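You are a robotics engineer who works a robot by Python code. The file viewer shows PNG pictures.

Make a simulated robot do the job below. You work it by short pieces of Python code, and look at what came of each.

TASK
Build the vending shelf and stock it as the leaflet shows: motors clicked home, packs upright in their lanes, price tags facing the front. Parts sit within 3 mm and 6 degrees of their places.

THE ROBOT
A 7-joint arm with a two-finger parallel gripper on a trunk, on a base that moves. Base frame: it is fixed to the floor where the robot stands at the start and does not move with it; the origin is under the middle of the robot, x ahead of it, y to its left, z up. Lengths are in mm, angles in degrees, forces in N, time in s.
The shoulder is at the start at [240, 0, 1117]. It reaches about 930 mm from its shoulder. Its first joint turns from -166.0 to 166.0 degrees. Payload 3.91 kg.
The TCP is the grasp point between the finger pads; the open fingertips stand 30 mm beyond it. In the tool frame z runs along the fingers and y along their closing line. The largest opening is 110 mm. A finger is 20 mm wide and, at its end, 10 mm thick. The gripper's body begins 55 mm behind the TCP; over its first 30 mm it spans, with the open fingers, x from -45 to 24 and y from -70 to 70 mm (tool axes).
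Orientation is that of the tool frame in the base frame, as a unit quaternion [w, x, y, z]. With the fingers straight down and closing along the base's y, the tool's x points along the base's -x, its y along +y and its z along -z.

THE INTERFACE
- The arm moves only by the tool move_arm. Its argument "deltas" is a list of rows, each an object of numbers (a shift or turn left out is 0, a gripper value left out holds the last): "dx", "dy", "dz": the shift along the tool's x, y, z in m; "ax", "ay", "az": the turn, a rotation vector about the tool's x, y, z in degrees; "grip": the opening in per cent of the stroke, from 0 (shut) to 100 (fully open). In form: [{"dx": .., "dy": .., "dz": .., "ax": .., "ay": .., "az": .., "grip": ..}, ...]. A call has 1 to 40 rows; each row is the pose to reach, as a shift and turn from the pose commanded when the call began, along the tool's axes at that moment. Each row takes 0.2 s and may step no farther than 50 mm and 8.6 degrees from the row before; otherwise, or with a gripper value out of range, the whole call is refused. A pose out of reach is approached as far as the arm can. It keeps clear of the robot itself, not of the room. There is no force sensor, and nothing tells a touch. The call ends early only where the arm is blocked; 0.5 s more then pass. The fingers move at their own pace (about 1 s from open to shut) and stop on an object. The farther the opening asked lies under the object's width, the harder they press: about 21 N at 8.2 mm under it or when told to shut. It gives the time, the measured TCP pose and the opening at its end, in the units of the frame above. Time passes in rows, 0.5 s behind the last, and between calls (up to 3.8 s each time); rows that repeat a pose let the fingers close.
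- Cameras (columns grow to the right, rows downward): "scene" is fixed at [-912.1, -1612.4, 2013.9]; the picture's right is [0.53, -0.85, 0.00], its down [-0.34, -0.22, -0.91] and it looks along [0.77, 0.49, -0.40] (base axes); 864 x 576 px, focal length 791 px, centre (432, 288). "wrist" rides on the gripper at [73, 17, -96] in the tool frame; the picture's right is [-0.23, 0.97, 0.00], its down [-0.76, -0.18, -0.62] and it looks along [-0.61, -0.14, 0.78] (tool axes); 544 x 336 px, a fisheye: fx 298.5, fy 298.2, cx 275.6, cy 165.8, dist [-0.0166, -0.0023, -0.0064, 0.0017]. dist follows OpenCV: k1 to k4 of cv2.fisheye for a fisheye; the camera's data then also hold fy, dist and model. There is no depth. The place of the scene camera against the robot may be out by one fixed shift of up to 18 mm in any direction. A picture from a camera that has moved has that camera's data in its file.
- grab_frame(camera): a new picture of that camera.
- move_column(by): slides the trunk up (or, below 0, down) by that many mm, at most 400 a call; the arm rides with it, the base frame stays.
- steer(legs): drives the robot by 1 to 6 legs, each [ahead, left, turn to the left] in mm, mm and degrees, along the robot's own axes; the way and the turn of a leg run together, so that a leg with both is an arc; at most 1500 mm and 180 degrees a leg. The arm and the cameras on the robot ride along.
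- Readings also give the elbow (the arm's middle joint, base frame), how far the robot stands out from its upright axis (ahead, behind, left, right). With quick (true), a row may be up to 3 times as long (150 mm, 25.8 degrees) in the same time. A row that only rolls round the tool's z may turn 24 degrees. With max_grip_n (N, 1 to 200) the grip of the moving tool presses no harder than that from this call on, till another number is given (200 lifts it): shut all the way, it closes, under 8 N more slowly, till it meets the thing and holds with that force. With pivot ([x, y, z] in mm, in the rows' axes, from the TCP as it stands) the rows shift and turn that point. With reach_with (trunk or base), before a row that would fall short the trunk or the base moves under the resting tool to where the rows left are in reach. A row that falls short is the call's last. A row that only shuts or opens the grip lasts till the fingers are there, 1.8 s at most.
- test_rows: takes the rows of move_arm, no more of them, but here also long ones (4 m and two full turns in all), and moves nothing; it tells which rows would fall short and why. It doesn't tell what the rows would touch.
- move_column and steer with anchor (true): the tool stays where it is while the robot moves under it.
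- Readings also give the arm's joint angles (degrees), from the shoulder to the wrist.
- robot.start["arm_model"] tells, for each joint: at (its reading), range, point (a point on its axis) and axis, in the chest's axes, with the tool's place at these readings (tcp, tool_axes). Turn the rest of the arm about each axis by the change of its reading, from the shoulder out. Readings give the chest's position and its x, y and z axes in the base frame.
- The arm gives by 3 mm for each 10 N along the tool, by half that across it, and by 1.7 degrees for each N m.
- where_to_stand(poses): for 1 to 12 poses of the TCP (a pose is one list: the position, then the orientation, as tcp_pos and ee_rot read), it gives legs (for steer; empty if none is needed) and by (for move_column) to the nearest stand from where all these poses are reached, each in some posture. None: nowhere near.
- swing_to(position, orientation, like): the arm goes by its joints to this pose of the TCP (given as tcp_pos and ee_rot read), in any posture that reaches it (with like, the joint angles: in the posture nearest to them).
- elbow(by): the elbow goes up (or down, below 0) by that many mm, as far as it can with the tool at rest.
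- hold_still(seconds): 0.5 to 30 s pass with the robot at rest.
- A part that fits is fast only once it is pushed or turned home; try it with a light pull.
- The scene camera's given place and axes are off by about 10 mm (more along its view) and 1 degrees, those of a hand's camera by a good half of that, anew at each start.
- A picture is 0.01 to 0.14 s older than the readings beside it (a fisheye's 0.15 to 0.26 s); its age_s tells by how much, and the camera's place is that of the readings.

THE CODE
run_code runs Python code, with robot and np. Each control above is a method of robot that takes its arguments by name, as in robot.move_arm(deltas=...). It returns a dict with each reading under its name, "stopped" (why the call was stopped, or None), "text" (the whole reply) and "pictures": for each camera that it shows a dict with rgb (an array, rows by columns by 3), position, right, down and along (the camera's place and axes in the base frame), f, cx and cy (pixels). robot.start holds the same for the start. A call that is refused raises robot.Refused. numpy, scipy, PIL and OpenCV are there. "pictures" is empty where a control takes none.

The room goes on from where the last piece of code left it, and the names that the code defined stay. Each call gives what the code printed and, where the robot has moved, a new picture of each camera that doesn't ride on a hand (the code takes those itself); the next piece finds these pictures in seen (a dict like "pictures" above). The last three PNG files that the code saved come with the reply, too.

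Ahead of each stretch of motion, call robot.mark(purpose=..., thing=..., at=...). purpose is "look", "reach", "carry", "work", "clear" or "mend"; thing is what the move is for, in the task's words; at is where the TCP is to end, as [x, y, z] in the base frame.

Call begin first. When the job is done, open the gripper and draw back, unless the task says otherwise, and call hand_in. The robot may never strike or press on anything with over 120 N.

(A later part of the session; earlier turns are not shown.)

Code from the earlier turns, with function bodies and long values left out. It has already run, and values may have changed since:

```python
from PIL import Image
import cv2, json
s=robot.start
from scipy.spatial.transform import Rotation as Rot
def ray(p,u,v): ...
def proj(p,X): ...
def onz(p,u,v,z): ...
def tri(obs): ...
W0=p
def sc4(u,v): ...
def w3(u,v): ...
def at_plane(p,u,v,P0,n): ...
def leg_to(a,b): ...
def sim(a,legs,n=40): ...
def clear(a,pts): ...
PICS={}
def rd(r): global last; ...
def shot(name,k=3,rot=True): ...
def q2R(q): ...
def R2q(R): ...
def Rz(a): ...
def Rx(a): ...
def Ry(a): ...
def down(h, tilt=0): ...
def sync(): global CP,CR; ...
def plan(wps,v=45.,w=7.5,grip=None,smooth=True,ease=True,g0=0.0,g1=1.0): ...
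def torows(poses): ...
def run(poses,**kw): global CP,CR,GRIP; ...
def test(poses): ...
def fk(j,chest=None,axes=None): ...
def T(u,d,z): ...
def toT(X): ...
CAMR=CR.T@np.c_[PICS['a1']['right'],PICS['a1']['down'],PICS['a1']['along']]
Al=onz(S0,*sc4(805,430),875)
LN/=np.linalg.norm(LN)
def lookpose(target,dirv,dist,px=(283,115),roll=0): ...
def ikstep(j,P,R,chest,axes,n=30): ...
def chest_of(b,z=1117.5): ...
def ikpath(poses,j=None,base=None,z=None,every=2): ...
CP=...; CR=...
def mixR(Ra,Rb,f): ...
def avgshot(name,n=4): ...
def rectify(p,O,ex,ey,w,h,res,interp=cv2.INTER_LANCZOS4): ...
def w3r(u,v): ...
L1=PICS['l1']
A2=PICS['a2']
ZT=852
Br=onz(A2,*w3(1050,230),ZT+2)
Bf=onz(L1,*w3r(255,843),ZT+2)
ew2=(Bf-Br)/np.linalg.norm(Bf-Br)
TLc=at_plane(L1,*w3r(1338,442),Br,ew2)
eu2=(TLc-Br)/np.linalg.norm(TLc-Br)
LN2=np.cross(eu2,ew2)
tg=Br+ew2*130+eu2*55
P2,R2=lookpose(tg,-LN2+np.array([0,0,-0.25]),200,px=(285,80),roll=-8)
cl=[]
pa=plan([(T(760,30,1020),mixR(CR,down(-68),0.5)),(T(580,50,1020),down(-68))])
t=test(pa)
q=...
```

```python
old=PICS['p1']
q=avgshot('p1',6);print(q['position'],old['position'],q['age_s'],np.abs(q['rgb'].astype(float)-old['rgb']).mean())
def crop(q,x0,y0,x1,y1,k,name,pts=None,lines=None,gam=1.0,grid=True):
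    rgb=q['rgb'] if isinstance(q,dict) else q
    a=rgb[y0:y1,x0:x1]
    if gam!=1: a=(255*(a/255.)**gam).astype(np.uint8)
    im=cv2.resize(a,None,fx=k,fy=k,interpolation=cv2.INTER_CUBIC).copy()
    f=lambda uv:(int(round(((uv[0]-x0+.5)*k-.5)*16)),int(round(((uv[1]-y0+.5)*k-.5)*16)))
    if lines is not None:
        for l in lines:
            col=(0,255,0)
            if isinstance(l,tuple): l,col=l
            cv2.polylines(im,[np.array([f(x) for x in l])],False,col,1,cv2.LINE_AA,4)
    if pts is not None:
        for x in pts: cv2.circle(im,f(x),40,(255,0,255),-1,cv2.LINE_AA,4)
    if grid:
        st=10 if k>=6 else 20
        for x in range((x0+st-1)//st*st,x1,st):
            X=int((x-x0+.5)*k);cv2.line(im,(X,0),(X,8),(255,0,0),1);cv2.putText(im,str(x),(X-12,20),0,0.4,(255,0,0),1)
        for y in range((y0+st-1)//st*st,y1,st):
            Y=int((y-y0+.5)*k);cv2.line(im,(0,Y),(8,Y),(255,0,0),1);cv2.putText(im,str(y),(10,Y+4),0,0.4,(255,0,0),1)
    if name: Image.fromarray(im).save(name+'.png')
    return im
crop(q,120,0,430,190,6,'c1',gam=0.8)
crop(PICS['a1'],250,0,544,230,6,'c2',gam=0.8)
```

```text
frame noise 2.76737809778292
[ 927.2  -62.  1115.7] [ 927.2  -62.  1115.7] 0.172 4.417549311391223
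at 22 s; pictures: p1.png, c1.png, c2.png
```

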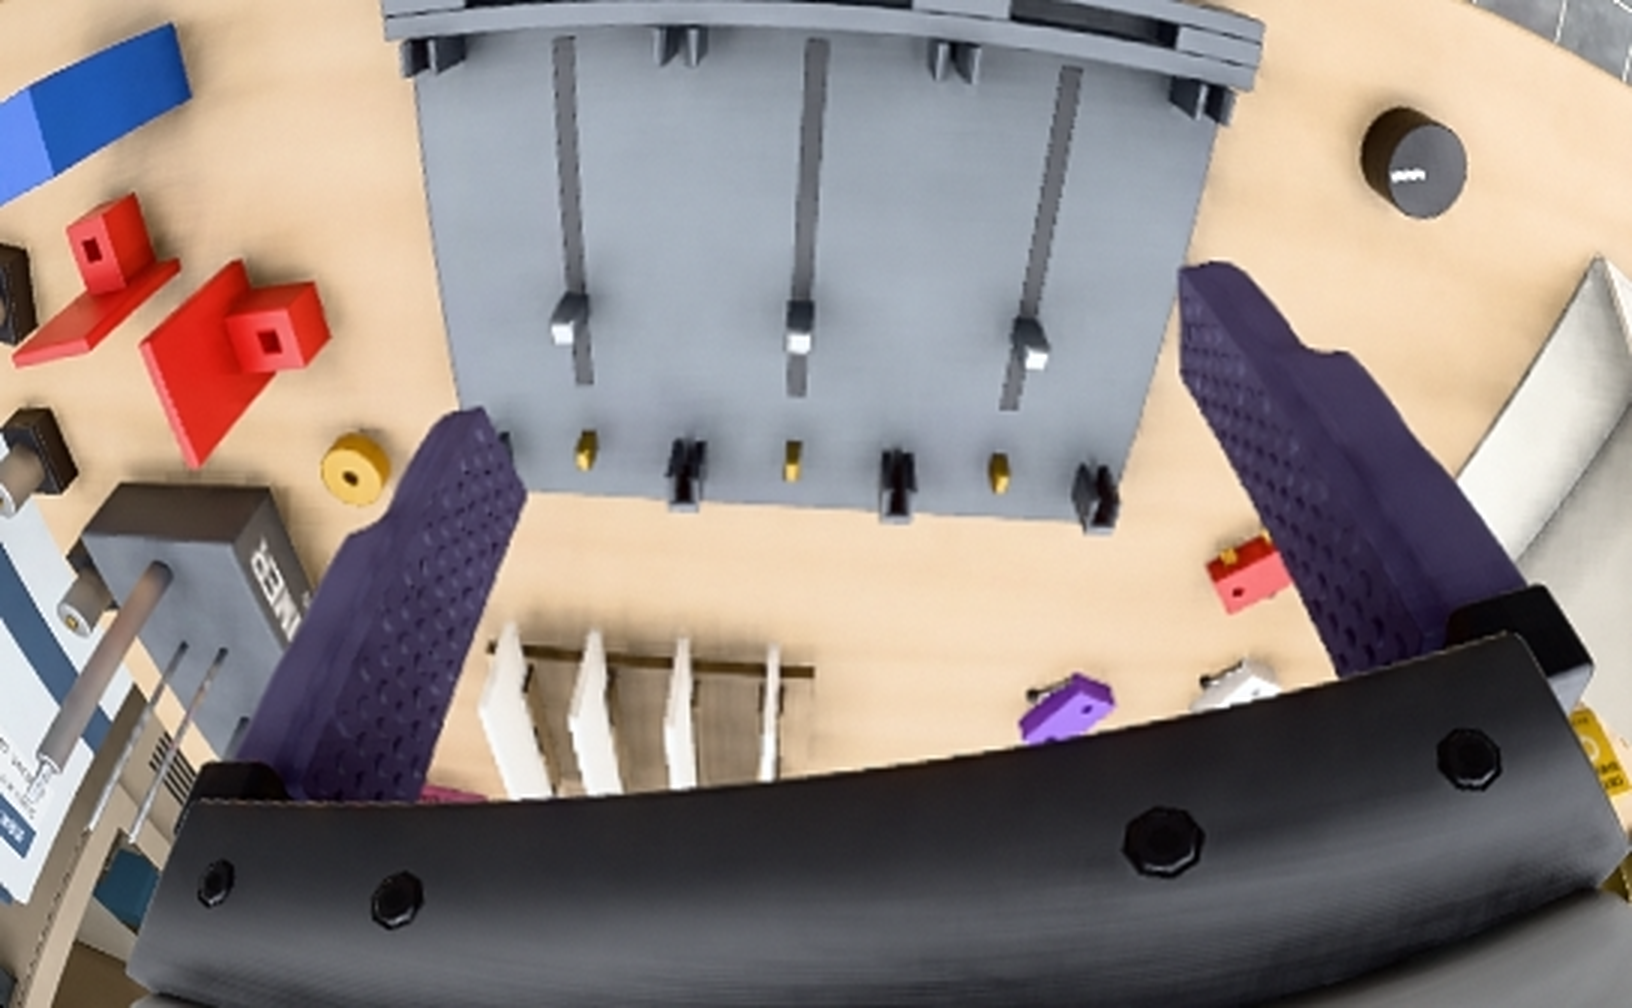

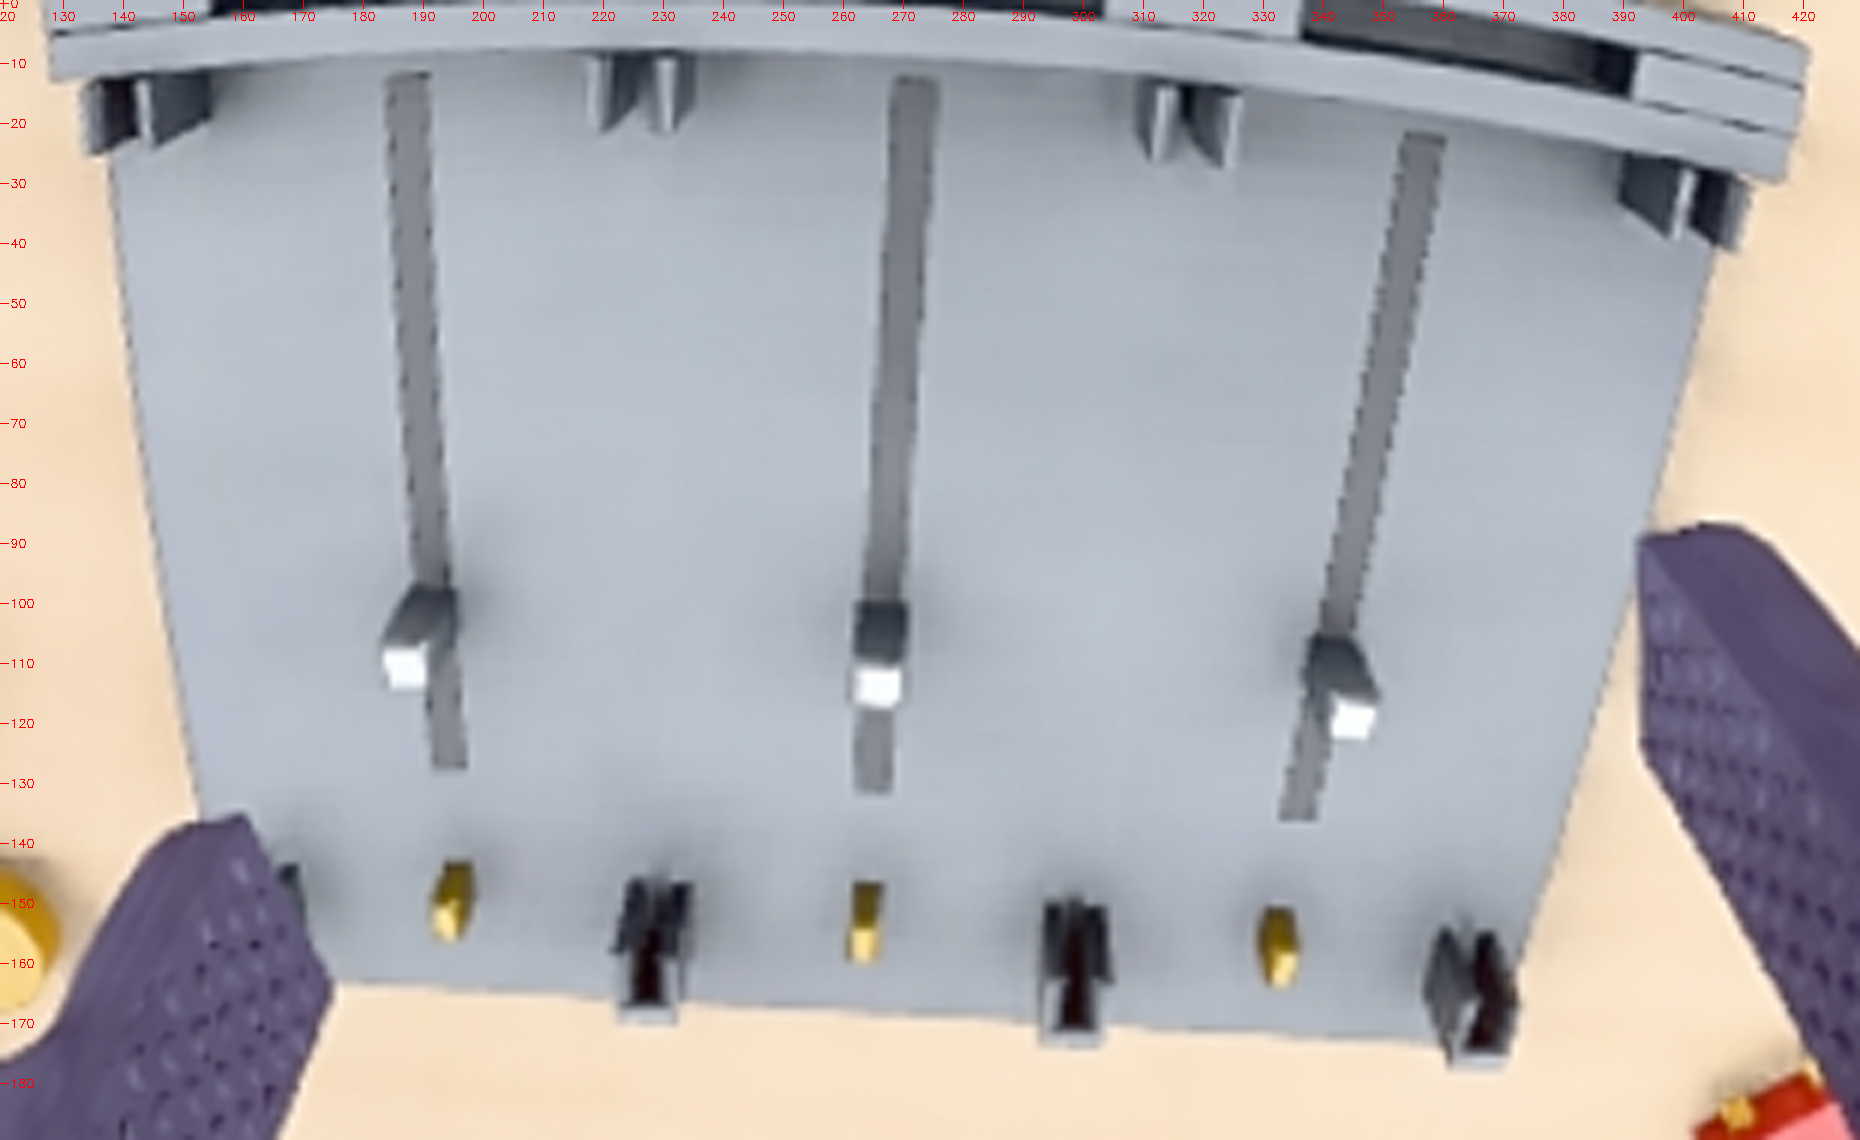

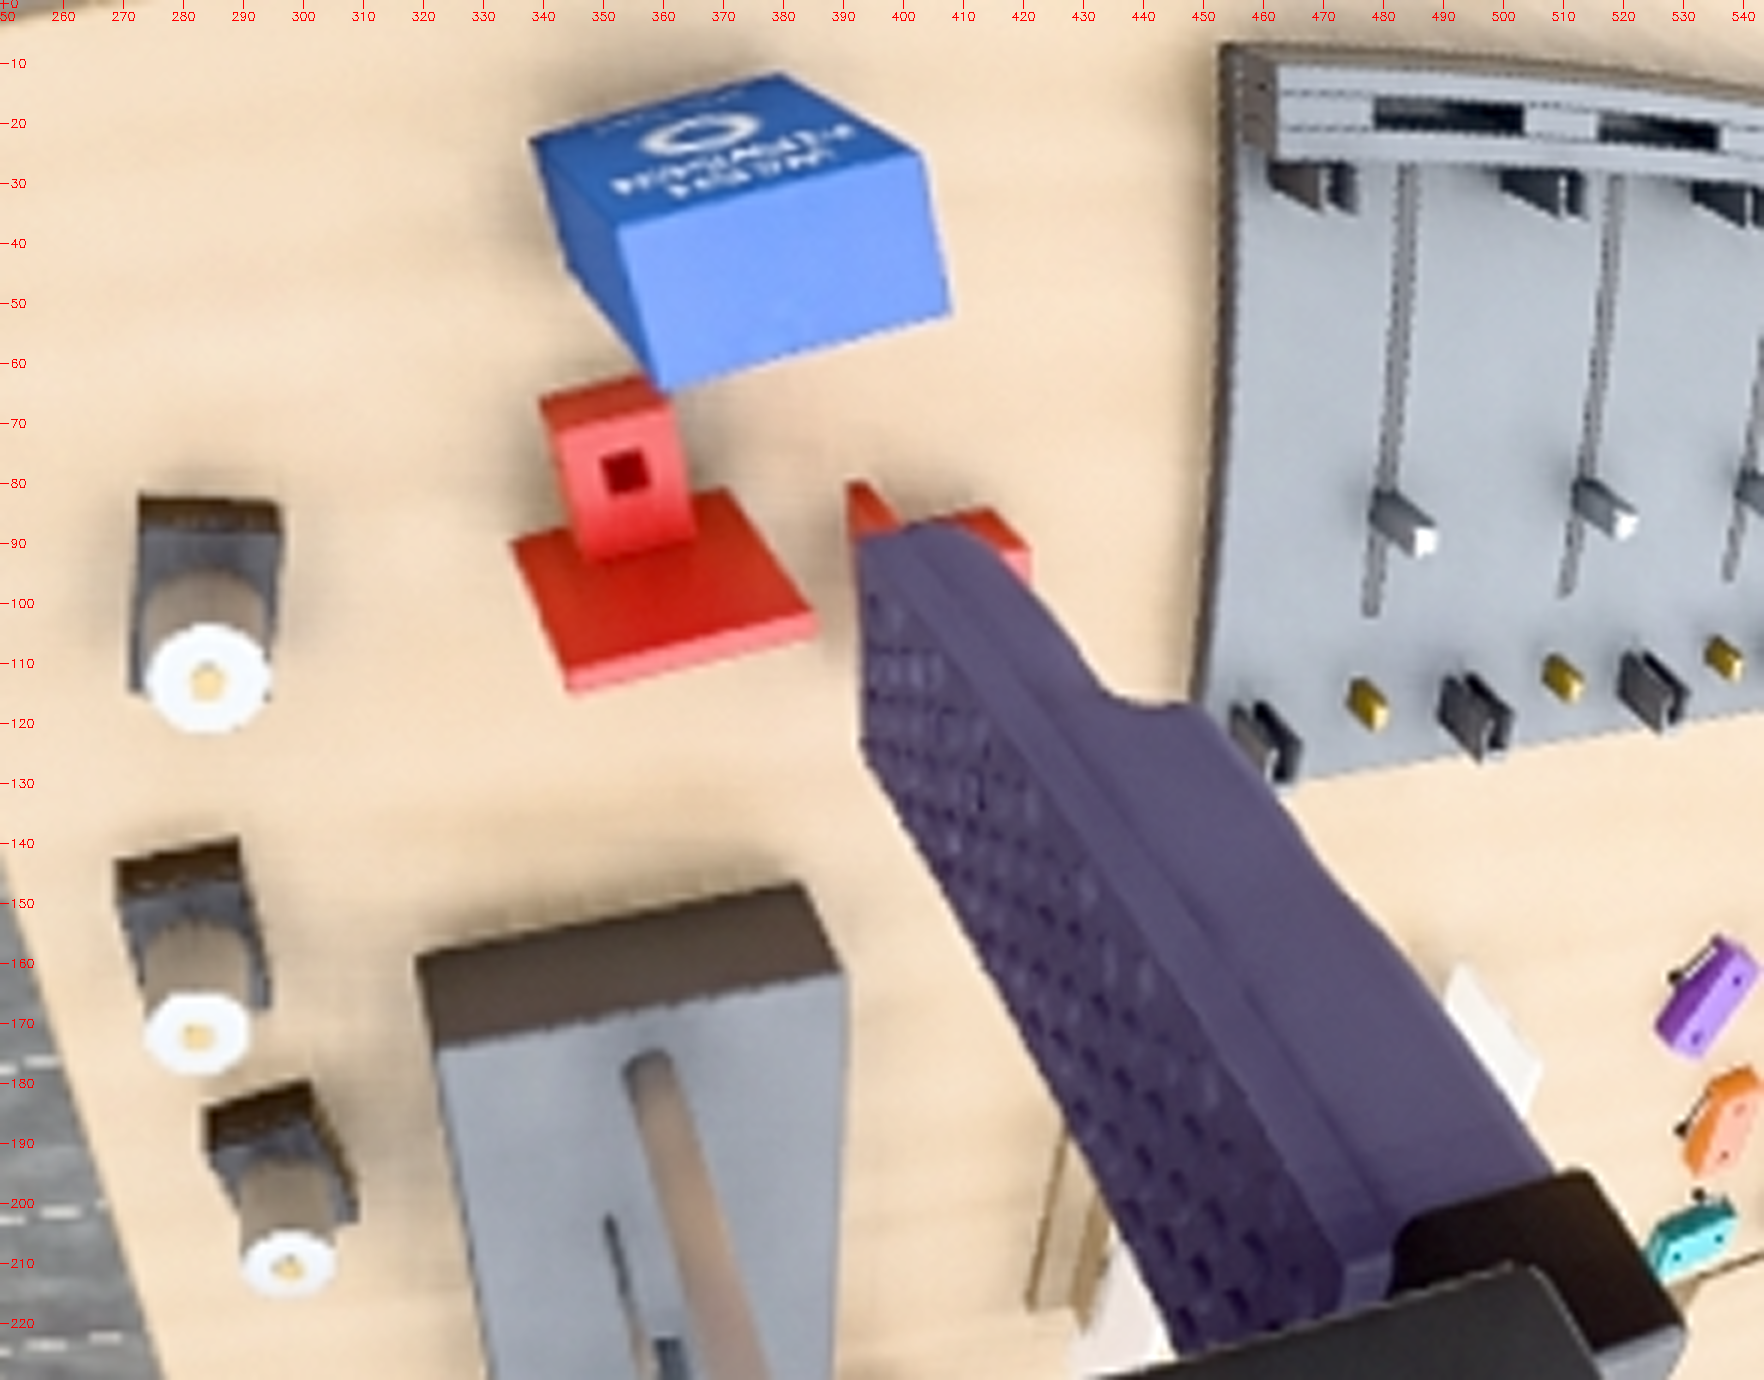

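```python
W0=dict(W0);W0['tcp']=np.array(s['tcp_pos']);W0['q']=np.array(s['ee_rot']);PICS['w0']=W0
a=crop(PICS['l1'],0,0,150,150,6,None,gam=0.8);b=crop(PICS['l2'],0,0,150,150,6,None,gam=0.8)
Image.fromarray(np.hstack([a,b])).save('c1.png')
crop(PICS['a2'],0,0,310,170,6,'c2',gam=1.3)
crop(PICS['w0'],220,50,530,250,6,'c3',gam=1.0)
```

```text
at 22 s; pictures: c1.png, c2.png, c3.png
```

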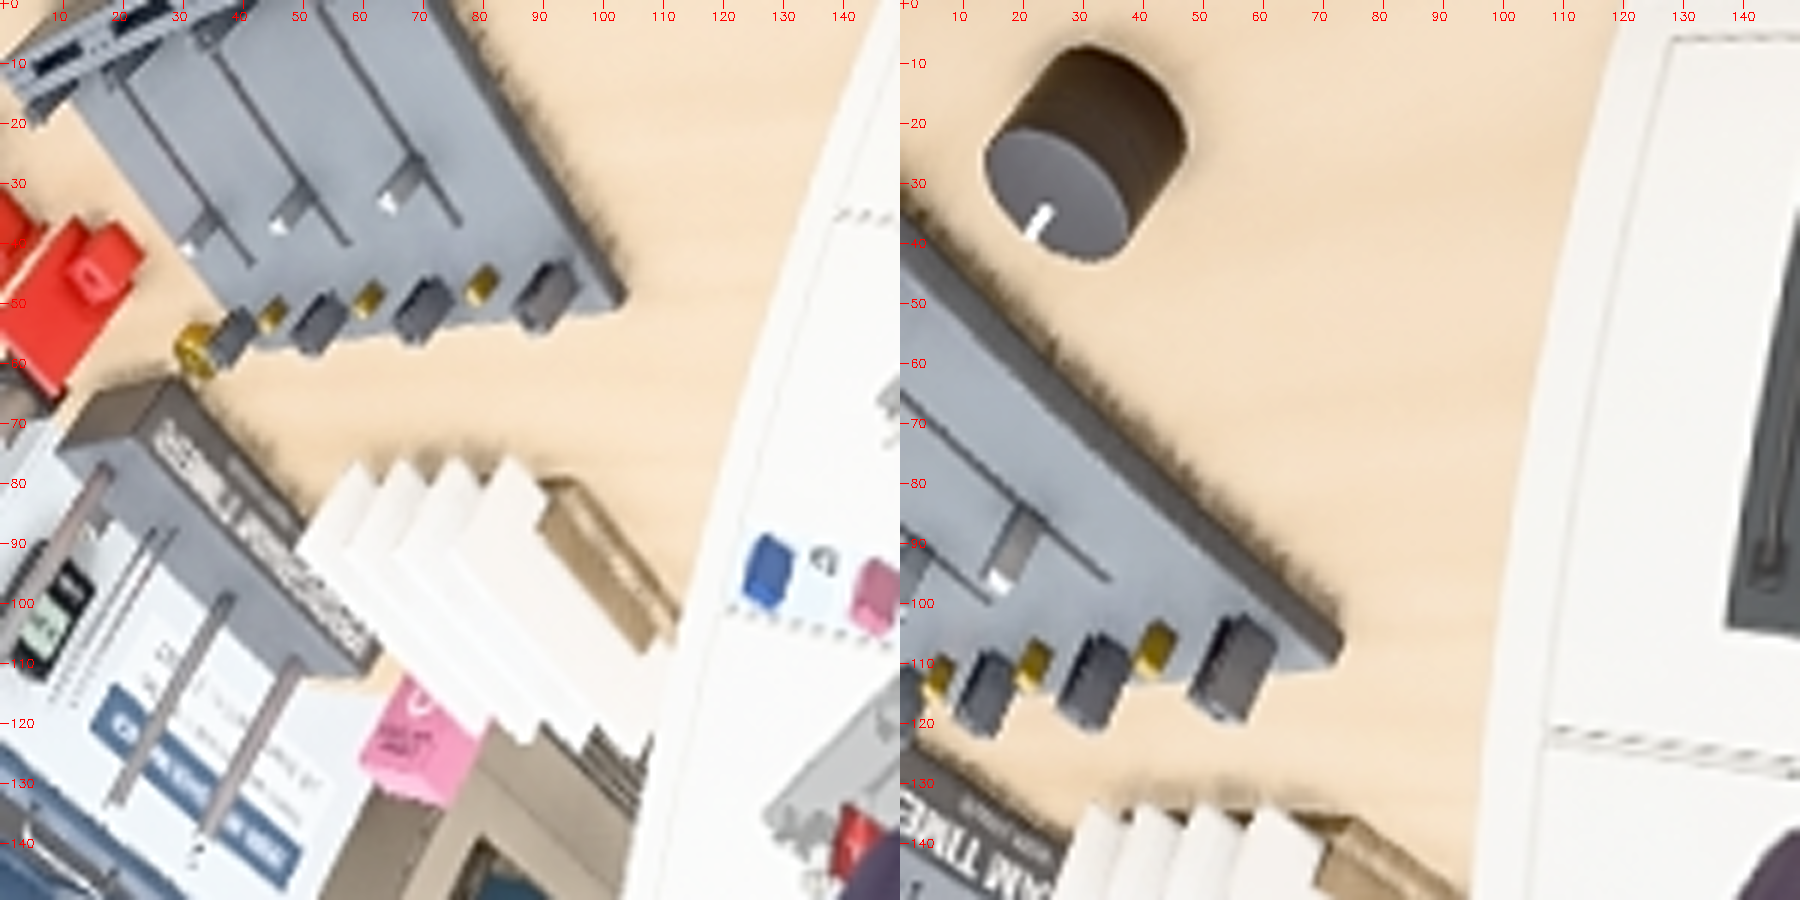

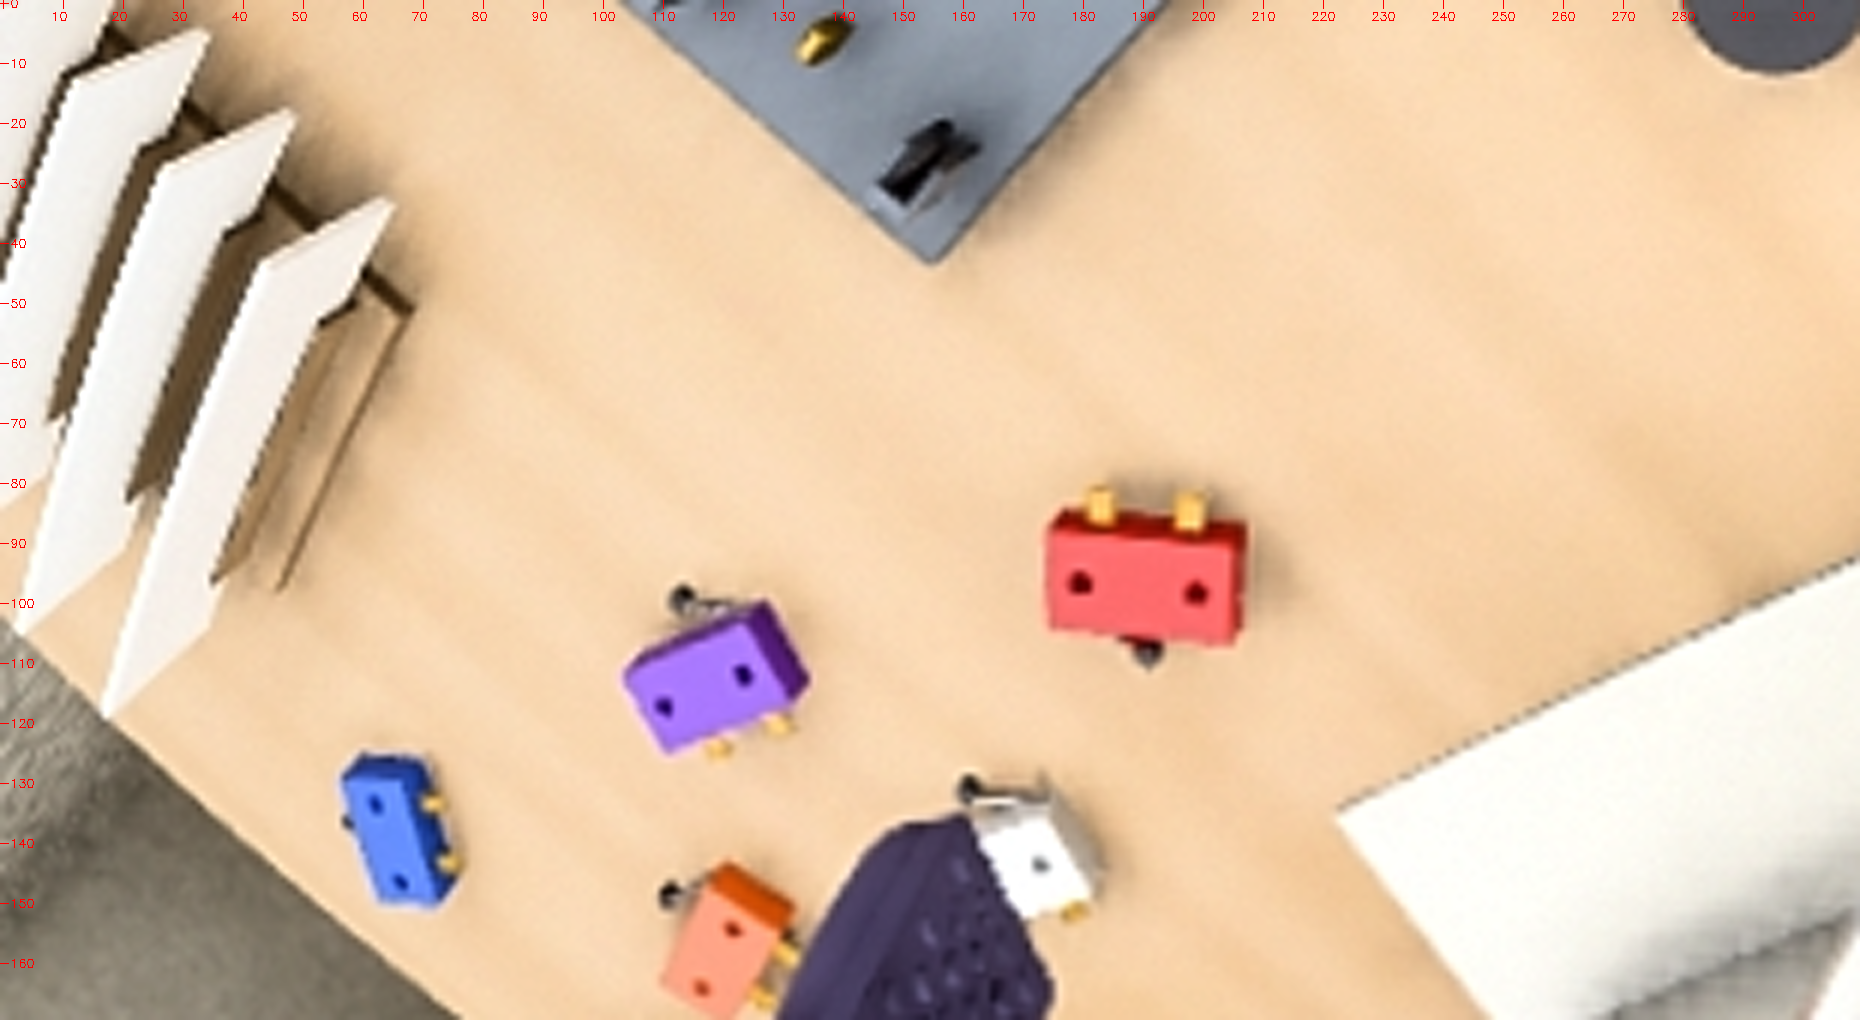

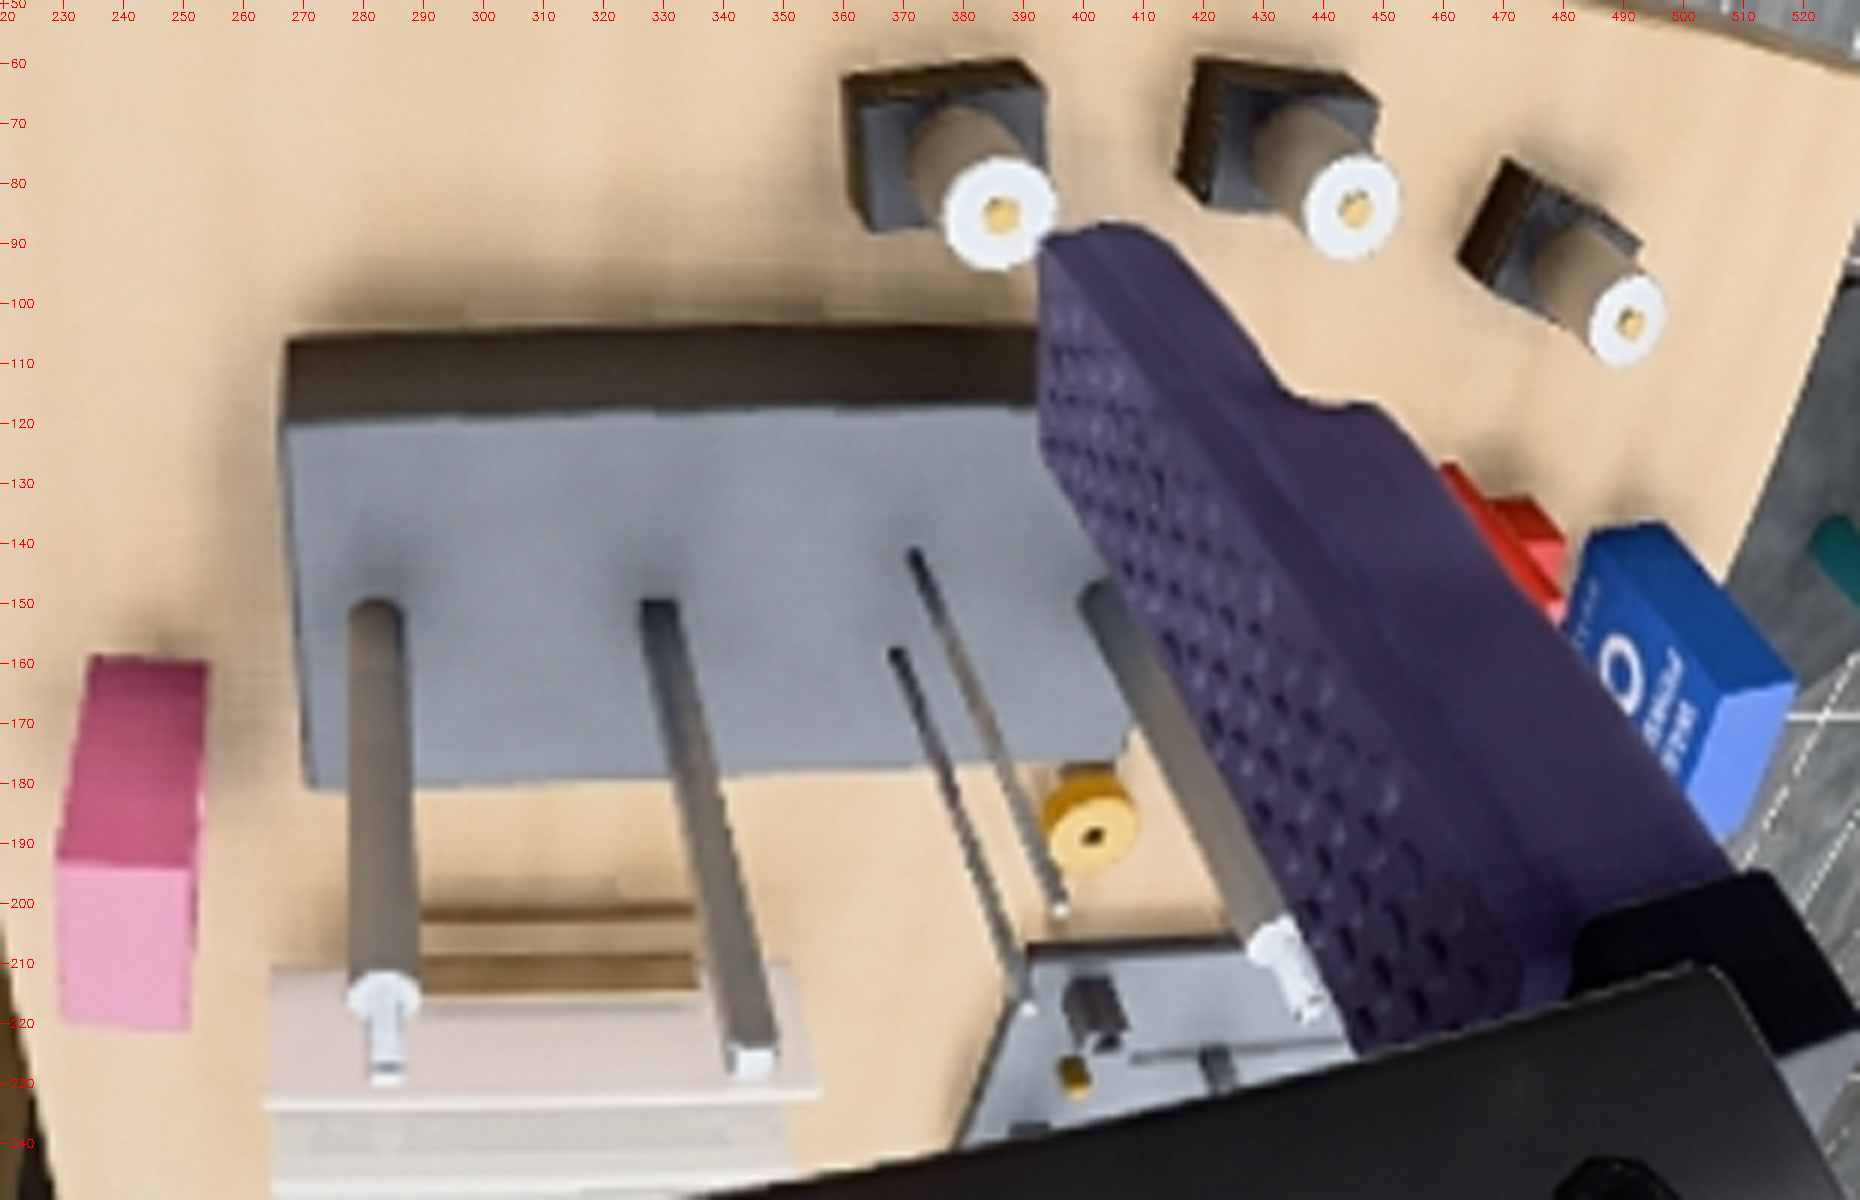

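```python
from scipy.optimize import least_squares
OBS=[]
def addobs(pic,x0,y0,k,**kw):
    for n,(X,Y) in kw.items(): OBS.append((pic,n,x0+(X+.5)/k-.5,y0+(Y+.5)/k-.5))
addobs('p1',120,0,6,post0=(405,667),post1=(878,686),post2=(1353,721),pin0=(447,924),pin1=(862,948),pin2=(1282,970),se0=(450,770),se1=(873,795),se2=(1298,821),sf0=(408,73),sf1=(915,77),sf2=(1426,133),rb0=(50,80),rb1=(1785,183),rf1=(1810,48))
addobs('p1',0,0,3,nut=(350,477),red1=(1238,592),pur1=(1087,709),ph1=(92,249),m3=(72,621),d2=(572,720),d3=(668,732),d4=(765,741),d1=(483,708),tb1=(82,535),tb2=(235,543),tb3=(120,484),tb4=(270,487))
addobs('a1',250,0,6,post0=(1424,540),post1=(1626,523),pin0=(1379,716),pin1=(1573,687),pin2=(1733,664),se0=(1371,616),se1=(1564,597),se2=(1729,580),rb0=(1274,158),rf0=(1279,65),m1=(207,682),m2=(197,1036),m3=(288,1267),bp1=(620,225),bp2=(660,395),ph1=(625,472),pur1=(1737,978),pur2=(1697,1039),tb1=(438,1050),tb2=(845,968),tb3=(417,957),tb4=(803,884))
addobs('a1',0,0,3,tc=(637,44))
addobs('w0',0,0,3,tc=(1605,197))
addobs('w0',220,50,6,m3=(1001,215),m2=(1356,208),m1=(1631,323),nut=(1094,835),se0=(1131,1059),bp2=(1716,708),bp1=(1797,685),d1=(820,1092))
addobs('l1',0,0,6,post0=(187,247),post1=(278,224),post2=(387,201),se0=(255,268),se1=(350,246),se2=(461,226),cb1=(620,309),tb2=(133,435),tb1=(58,450),tb4=(175,377))
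addobs('l2',-150,0,6,post2=(998,583),se2=(1110,581),se1=(993,604),cb1=(1335,669))
addobs('a2',0,0,6,cb1=(932,265),pin2=(810,55),red1=(1080,583),pur1=(743,675),pur2=(664,707),d4=(260,263),d3=(160,170),d2=(70,83))
def camR(q): return np.c_[q['right'],q['down'],q['along']]
def orth(R):
    u,_,v=np.linalg.svd(R);return u@v
def corrected(q,he,dp=np.zeros(6)):
    R=orth(camR(q));Rt=R@orth(CAMR).T
    c=dict(q);pos=q['position']+Rt@he[:3]
    Rn=Rt@Rot.from_rotvec(np.radians(he[3:])).as_matrix()@orth(CAMR)
    dR=Rot.from_rotvec(np.radians(dp[3:])).as_matrix();Rn=dR@Rn
    c.update(position=pos+dp[:3],right=Rn[:,0],down=Rn[:,1],along=Rn[:,2]);return c
PN=['x','y','z','yaw','pitch','hpost','dpin','hpin','dse','dsf','W','drb','drf','hr','dback']
P0=dict(x=895,y=-200,z=860,yaw=-11,pitch=60,hpost=22,dpin=45,hpin=12,dse=27,dsf=-80,W=105,drb=-82,drf=-100,hr=20,dback=65)
def platept(n,m):
    k=int(n[-1]);b=n[:-1];x=(k-1)*m['pitch'];e=(2*k-1)*m['W']
    l=dict(post=(x,0,m['hpost']),pin=(x,m['dpin'],m['hpin']),se=(x,m['dse'],0),sf=(x,m['dsf'],0),rb=(e,m['drb'],m['hr']),rf=(e,m['drf'],m['hr']),cb=(e,m['dback'],0)).get(b)
    if l is None: return None
    return np.array([m['x'],m['y'],m['z']])+Rz(m['yaw'])@np.array([l[0],-l[1],l[2]])
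def BA(verbose=True):
    pics=sorted({o[0] for o in OBS});names=sorted({o[1] for o in OBS if not(o[1][-1].isdigit() and platept(o[1],P0) is not None)})
    X0=[tri([(PICS[o[0]],o[2],o[3]) for o in OBS if o[1]==n])[0] for n in names]
    x0=np.r_[np.zeros(6),np.zeros(6*len(pics)),[P0[k] for k in PN],np.ravel(X0)]
    def un(x):
        he=x[:6];dp=x[6:6+6*len(pics)].reshape(-1,6);i=6+6*len(pics);m=dict(zip(PN,x[i:i+len(PN)]));X=dict(zip(names,x[i+len(PN):].reshape(-1,3)));return he,dp,m,X
    def f(x):
        he,dp,m,X=un(x);C={n:corrected(PICS[n],he,dp[i]) for i,n in enumerate(pics)};r=[]
        for pic,n,u,v in OBS:
            P=X[n] if n in X else platept(n,m);r+=list((proj(C[pic],P)-[u,v])/0.35)
        return np.r_[r,he[:3]/4,he[3:]/0.5,(dp[:,:3]/0.8).ravel(),(dp[:,3:]/0.12).ravel()]
    so=least_squares(f,x0,loss='soft_l1',f_scale=2,x_scale='jac');he,dp,m,X=un(so.x)
    sd=np.sqrt(np.diag(np.linalg.pinv(so.jac.T@so.jac)))
    res=f(so.x)[:2*len(OBS)].reshape(-1,2)*0.35
    if verbose:
        print('he',he.round(2).tolist(),'sd',sd[:6].round(2).tolist());print({k:round(float(v),2) for k,v in m.items()})
        for n,d in zip(pics,dp):print(n,d.round(2).tolist())
        print({k:v.round(1).tolist() for k,v in X.items()});print('rms',np.sqrt((res**2).mean()),[(o[0],o[1],e.round(1).tolist()) for o,e in zip(OBS,res) if np.abs(e).max()>0.9])
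    return he,dict(zip(pics,dp)),m,X
HE,DP,M,XP=BA()
```

```text
he [-2.06, 0.44, 6.95, 0.29, -0.16, -0.12] sd [1.24, 1.02, 3.08, 0.1, 0.16, 0.12]
{'x': 898.31, 'y': -186.78, 'z': 863.58, 'yaw': -12.13, 'pitch': 69.92, 'hpost': 18.44, 'dpin': 52.91, 'hpin': 10.93, 'dse': 30.1, 'dsf': -85.11, 'W': 117.5, 'drb': -90.48, 'drf': -110.4, 'hr': 14.96, 'dback': 75.94}
a1 [0.64, 0.38, -0.27, 0.07, -0.01, -0.0]
a2 [0.86, 0.79, 0.13, 0.09, -0.1, 0.06]
l1 [-0.31, -0.29, 0.43, -0.05, 0.05, -0.02]
l2 [-0.15, 0.17, -0.16, 0.01, -0.02, -0.02]
p1 [-0.65, -0.67, -0.56, 0.01, 0.05, -0.04]
w0 [-0.29, -0.36, 0.42, -0.05, -0.05, 0.03]
{'bp1': [654.4, -33.5, 924.5], 'bp2': [652.2, -64.2, 924.8], 'd1': [751.1, -311.6, 906.5], 'd2': [789.2, -316.6, 910.3], 'd3': [826.4, -324.1, 911.8], 'd4': [862.3, -332.1, 912.3], 'm1': [555.4, -99.8, 896.3], 'm2': [518.4, -180.6, 896.5], 'm3': [509.6, -259.9, 896.2], 'nut': [715.4, -223.2, 864.2], 'ph1': [647.0, -100.2, 871.3], 'pur1': [995.4, -399.7, 863.2], 'pur2': [978.7, -420.2, 863.8], 'red1': [1057.8, -333.1, 863.4], 'tb1': [565.6, -211.9, 891.0], 'tb2': [662.1, -229.1, 889.3], 'tb3': [564.6, -211.8, 854.8], 'tb4': [661.6, -228.8, 854.7], 'tc': [523.4, 35.0, 847.8]}
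rms 0.2434407795351636 [('w0', 'bp2', [0.4, -1.2])]
at 22 s; pictures: none, as the robot has not moved
```

```python
rel=np.array([q2R(PICS[n]['q']).T@(PICS[n]['position']-PICS[n]['tcp']) for n in PICS]);print(list(PICS),rel,rel.mean(0))
rr=Rot.from_matrix([q2R(PICS[n]['q']).T@orth(camR(PICS[n])) for n in PICS]).mean().as_matrix()
CAMP=rel.mean(0);CAMR=rr
def toolcam(he):
    c={k:W0[k] for k in('f','fy','cx','cy','dist','model')};R=Rot.from_rotvec(np.radians(he[3:])).as_matrix()@CAMR
    c.update(position=CAMP+he[:3],right=R[:,0],down=R[:,1],along=R[:,2]);return c
def seg(a,b,n=12): return np.linspace(np.array(a,float),np.array(b,float),n)
def fingerlines(c,op):
    L=[]
    for sg in(-1,1):
        y=sg*op/2
        L+=[proj(c,seg([10,y,30],[-10,y,30])),proj(c,seg([10,y,30],[10,y,-50])),proj(c,seg([-10,y,30],[-10,y,-50])),proj(c,seg([10,y,30],[10,y+sg*10,30]))]
    return L
L=[(l,(0,255,0)) for l in fingerlines(toolcam(np.r_[0,0,0,HE[3:]]),110)]+[(l,(255,0,0)) for l in fingerlines(toolcam(HE),110)]
a=crop(PICS['p1'],70,120,200,275,7,None,lines=L,gam=0.7);b=crop(PICS['p1'],375,75,505,230,7,None,lines=L,gam=0.7)
Image.fromarray(np.hstack([a,b])).save('c1.png')
```

```text
['a1', 'a2', 'l1', 'l2', 'p1', 'w0'] [[ 71.1  15.6 -96.4]
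 [ 71.9  14.7 -96. ]
 [ 71.1  15.7 -94.7]
 [ 69.9  15.8 -95.7]
 [ 71.   16.9 -95.9]
 [ 72.3  17.2 -94.3]] [ 71.2  16.  -95.5]
at 22 s; pictures: c1.png
```

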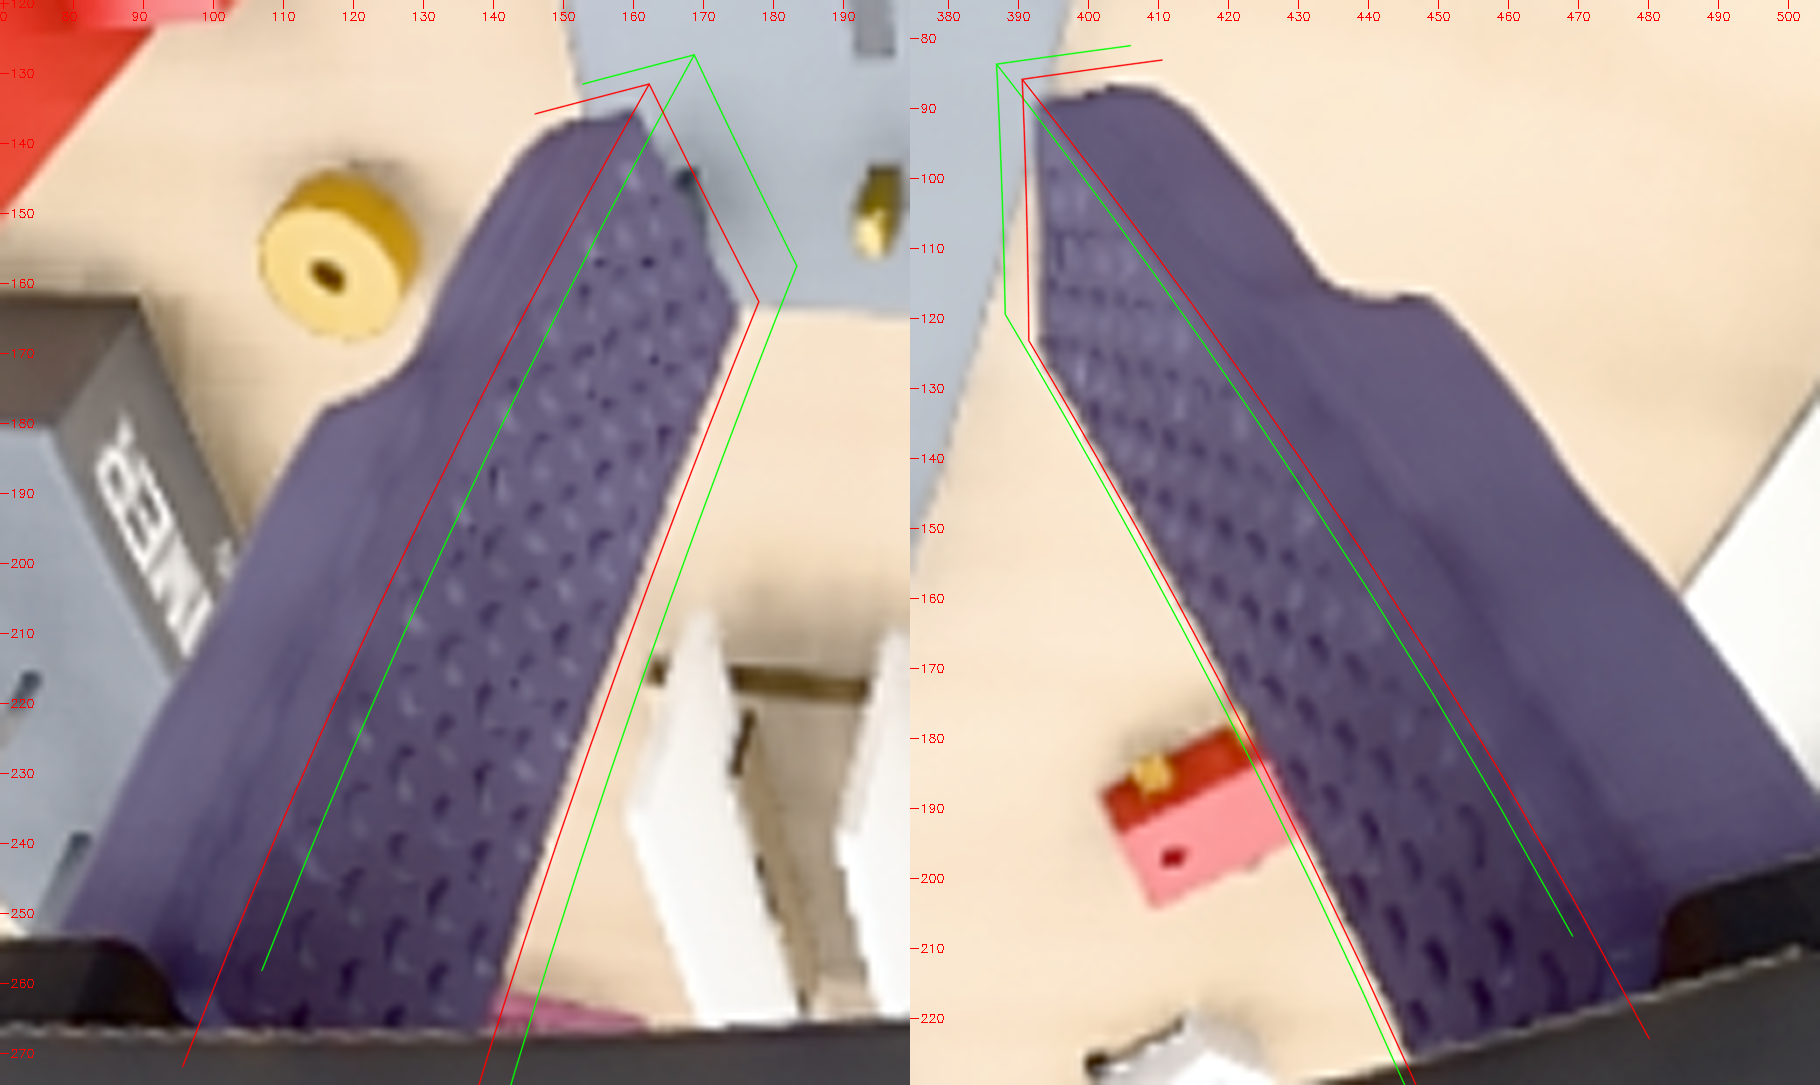

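```python
FOBS=[((1,-1),(160.2,135.3)),((-1,-1),(175.2,163.8)),((1,1),(392.8,88.7)),((-1,1),(393.0,123.5))]
FLINE=[(-1,(137.6,266)),(1,(445.5,225)),(-1,(153.5,220)),(1,(421.3,177))]
def finger_res(he,fp):
    c=toolcam(he);r=[]
    for (sx,sy),uv in FOBS: r+=list((proj(c,[sx*fp[0],sy*fp[1],fp[2]])-uv)/0.6)
    for sy,uv in FLINE:
        d=ray(c,*uv);n=np.cross(d,[0,0,1.]);n/=np.linalg.norm(n);r.append((np.array([-fp[3],sy*fp[1],0])-c['position'])@n/0.3)
    return np.r_[r,(fp[0]-9.7)/0.5,(fp[1]-55)/0.3,(fp[2]-30)/0.5,(fp[3]-10)/0.7]
def BA(verbose=True):
    pics=sorted({o[0] for o in OBS});names=sorted({o[1] for o in OBS if not(o[1][-1].isdigit() and platept(o[1],P0) is not None)})
    X0=[tri([(PICS[o[0]],o[2],o[3]) for o in OBS if o[1]==n])[0] for n in names]
    x0=np.r_[np.zeros(6),np.zeros(6*len(pics)),[P0[k] for k in PN],np.ravel(X0),9.7,55,30,10]
    def un(x):
        he=x[:6];dp=x[6:6+6*len(pics)].reshape(-1,6);i=6+6*len(pics);m=dict(zip(PN,x[i:i+len(PN)]));X=dict(zip(names,x[i+len(PN):-4].reshape(-1,3)));return he,dp,m,X
    def f(x):
        he,dp,m,X=un(x);C={n:corrected(PICS[n],he,dp[i]) for i,n in enumerate(pics)};r=[]
        for pic,n,u,v in OBS:
            P=X[n] if n in X else platept(n,m);r+=list((proj(C[pic],P)-[u,v])/0.35)
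        return np.r_[r,he[:3]/6,he[3:]/0.6,(dp[:,:3]/0.8).ravel(),(dp[:,3:]/0.12).ravel(),finger_res(he,x[-4:])]
    so=least_squares(f,x0,loss='soft_l1',f_scale=2,x_scale='jac');he,dp,m,X=un(so.x)
    sd=np.sqrt(np.diag(np.linalg.pinv(so.jac.T@so.jac)))
    res=f(so.x)[:2*len(OBS)].reshape(-1,2)*0.35
    if verbose:
        print('he',he.round(2).tolist(),'sd',sd[:6].round(2).tolist(),'finger',so.x[-4:],finger_res(he,so.x[-4:]));print({k:round(float(v),2) for k,v in m.items()})
        for n,d in zip(pics,dp):print(n,d.round(2).tolist())
        print({k:v.round(1).tolist() for k,v in X.items()});print('rms',np.sqrt((res**2).mean()),[(o[0],o[1],e.round(1).tolist()) for o,e in zip(OBS,res) if np.abs(e).max()>0.9])
    return he,dict(zip(pics,dp)),m,X
HE,DP,M,XP=BA()
def cam(n): return corrected(PICS[n],HE,DP.get(n,np.zeros(6)))
def ortho(c,cx,cy,z,w,h,res=5,yaw=-12.1):
    ex=-Rz(yaw)[:,0];ey=Rz(yaw)[:,1]
    return rectify(c,np.array([cx,cy,z])-ex*w/2-ey*h/2,ex,ey,w,h,res,cv2.INTER_CUBIC)
ims=[]
for n in['a1','w0']:
    ims.append(np.hstack([ortho(cam(n),*XP[k][:2],868,70,70,8) for k in['m1','m2','m3']]))
Image.fromarray((255*(np.vstack(ims)/255)**0.7).astype(np.uint8)).save('c1.png')
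```

```text
he [-2.68, 0.86, 9.6, 0.33, -0.14, -0.07] sd [0.53, 0.28, 0.81, 0.08, 0.15, 0.09] finger [ 9.2 55.1 30.   9.7] [-0.2 -0.4 -0.4  0.2 -1.   0.1 -0.1  0.3  0.6  0.1  0.4  1.  -1.   0.4 -0.1 -0.5]
{'x': 898.46, 'y': -187.32, 'z': 861.33, 'yaw': -12.17, 'pitch': 69.86, 'hpost': 18.42, 'dpin': 52.85, 'hpin': 10.88, 'dse': 30.07, 'dsf': -85.04, 'W': 117.41, 'drb': -90.39, 'drf': -110.28, 'hr': 14.91, 'dback': 75.84}
a1 [0.89, 0.42, -0.16, 0.05, -0.05, 0.01]
a2 [0.6, 0.53, 0.11, 0.06, -0.08, 0.05]
l1 [-0.24, -0.19, 0.26, -0.03, 0.02, -0.02]
l2 [-0.14, 0.39, -0.34, 0.03, -0.05, -0.06]
p1 [-0.76, -0.77, -0.41, -0.0, 0.03, -0.05]
w0 [-0.28, -0.41, 0.55, -0.05, -0.06, 0.03]
{'bp1': [654.9, -34.1, 922.2], 'bp2': [652.6, -64.7, 922.5], 'd1': [751.3, -311.8, 904.3], 'd2': [789.4, -316.9, 908.1], 'd3': [826.5, -324.4, 909.6], 'd4': [862.4, -332.4, 910.0], 'm1': [555.9, -100.2, 894.0], 'm2': [518.9, -180.9, 894.3], 'm3': [510.1, -260.0, 894.0], 'nut': [715.6, -223.6, 862.0], 'ph1': [647.4, -100.6, 869.1], 'pur1': [995.3, -400.1, 860.9], 'pur2': [978.6, -420.6, 861.5], 'red1': [1057.7, -333.7, 861.0], 'tb1': [566.0, -212.1, 888.8], 'tb2': [662.4, -229.4, 887.1], 'tb3': [565.0, -212.0, 852.7], 'tb4': [661.9, -229.1, 852.5], 'tc': [524.1, 34.5, 845.5]}
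rms 0.24256304106759108 [('w0', 'bp2', [0.4, -1.2])]
at 22 s; pictures: c1.png
```

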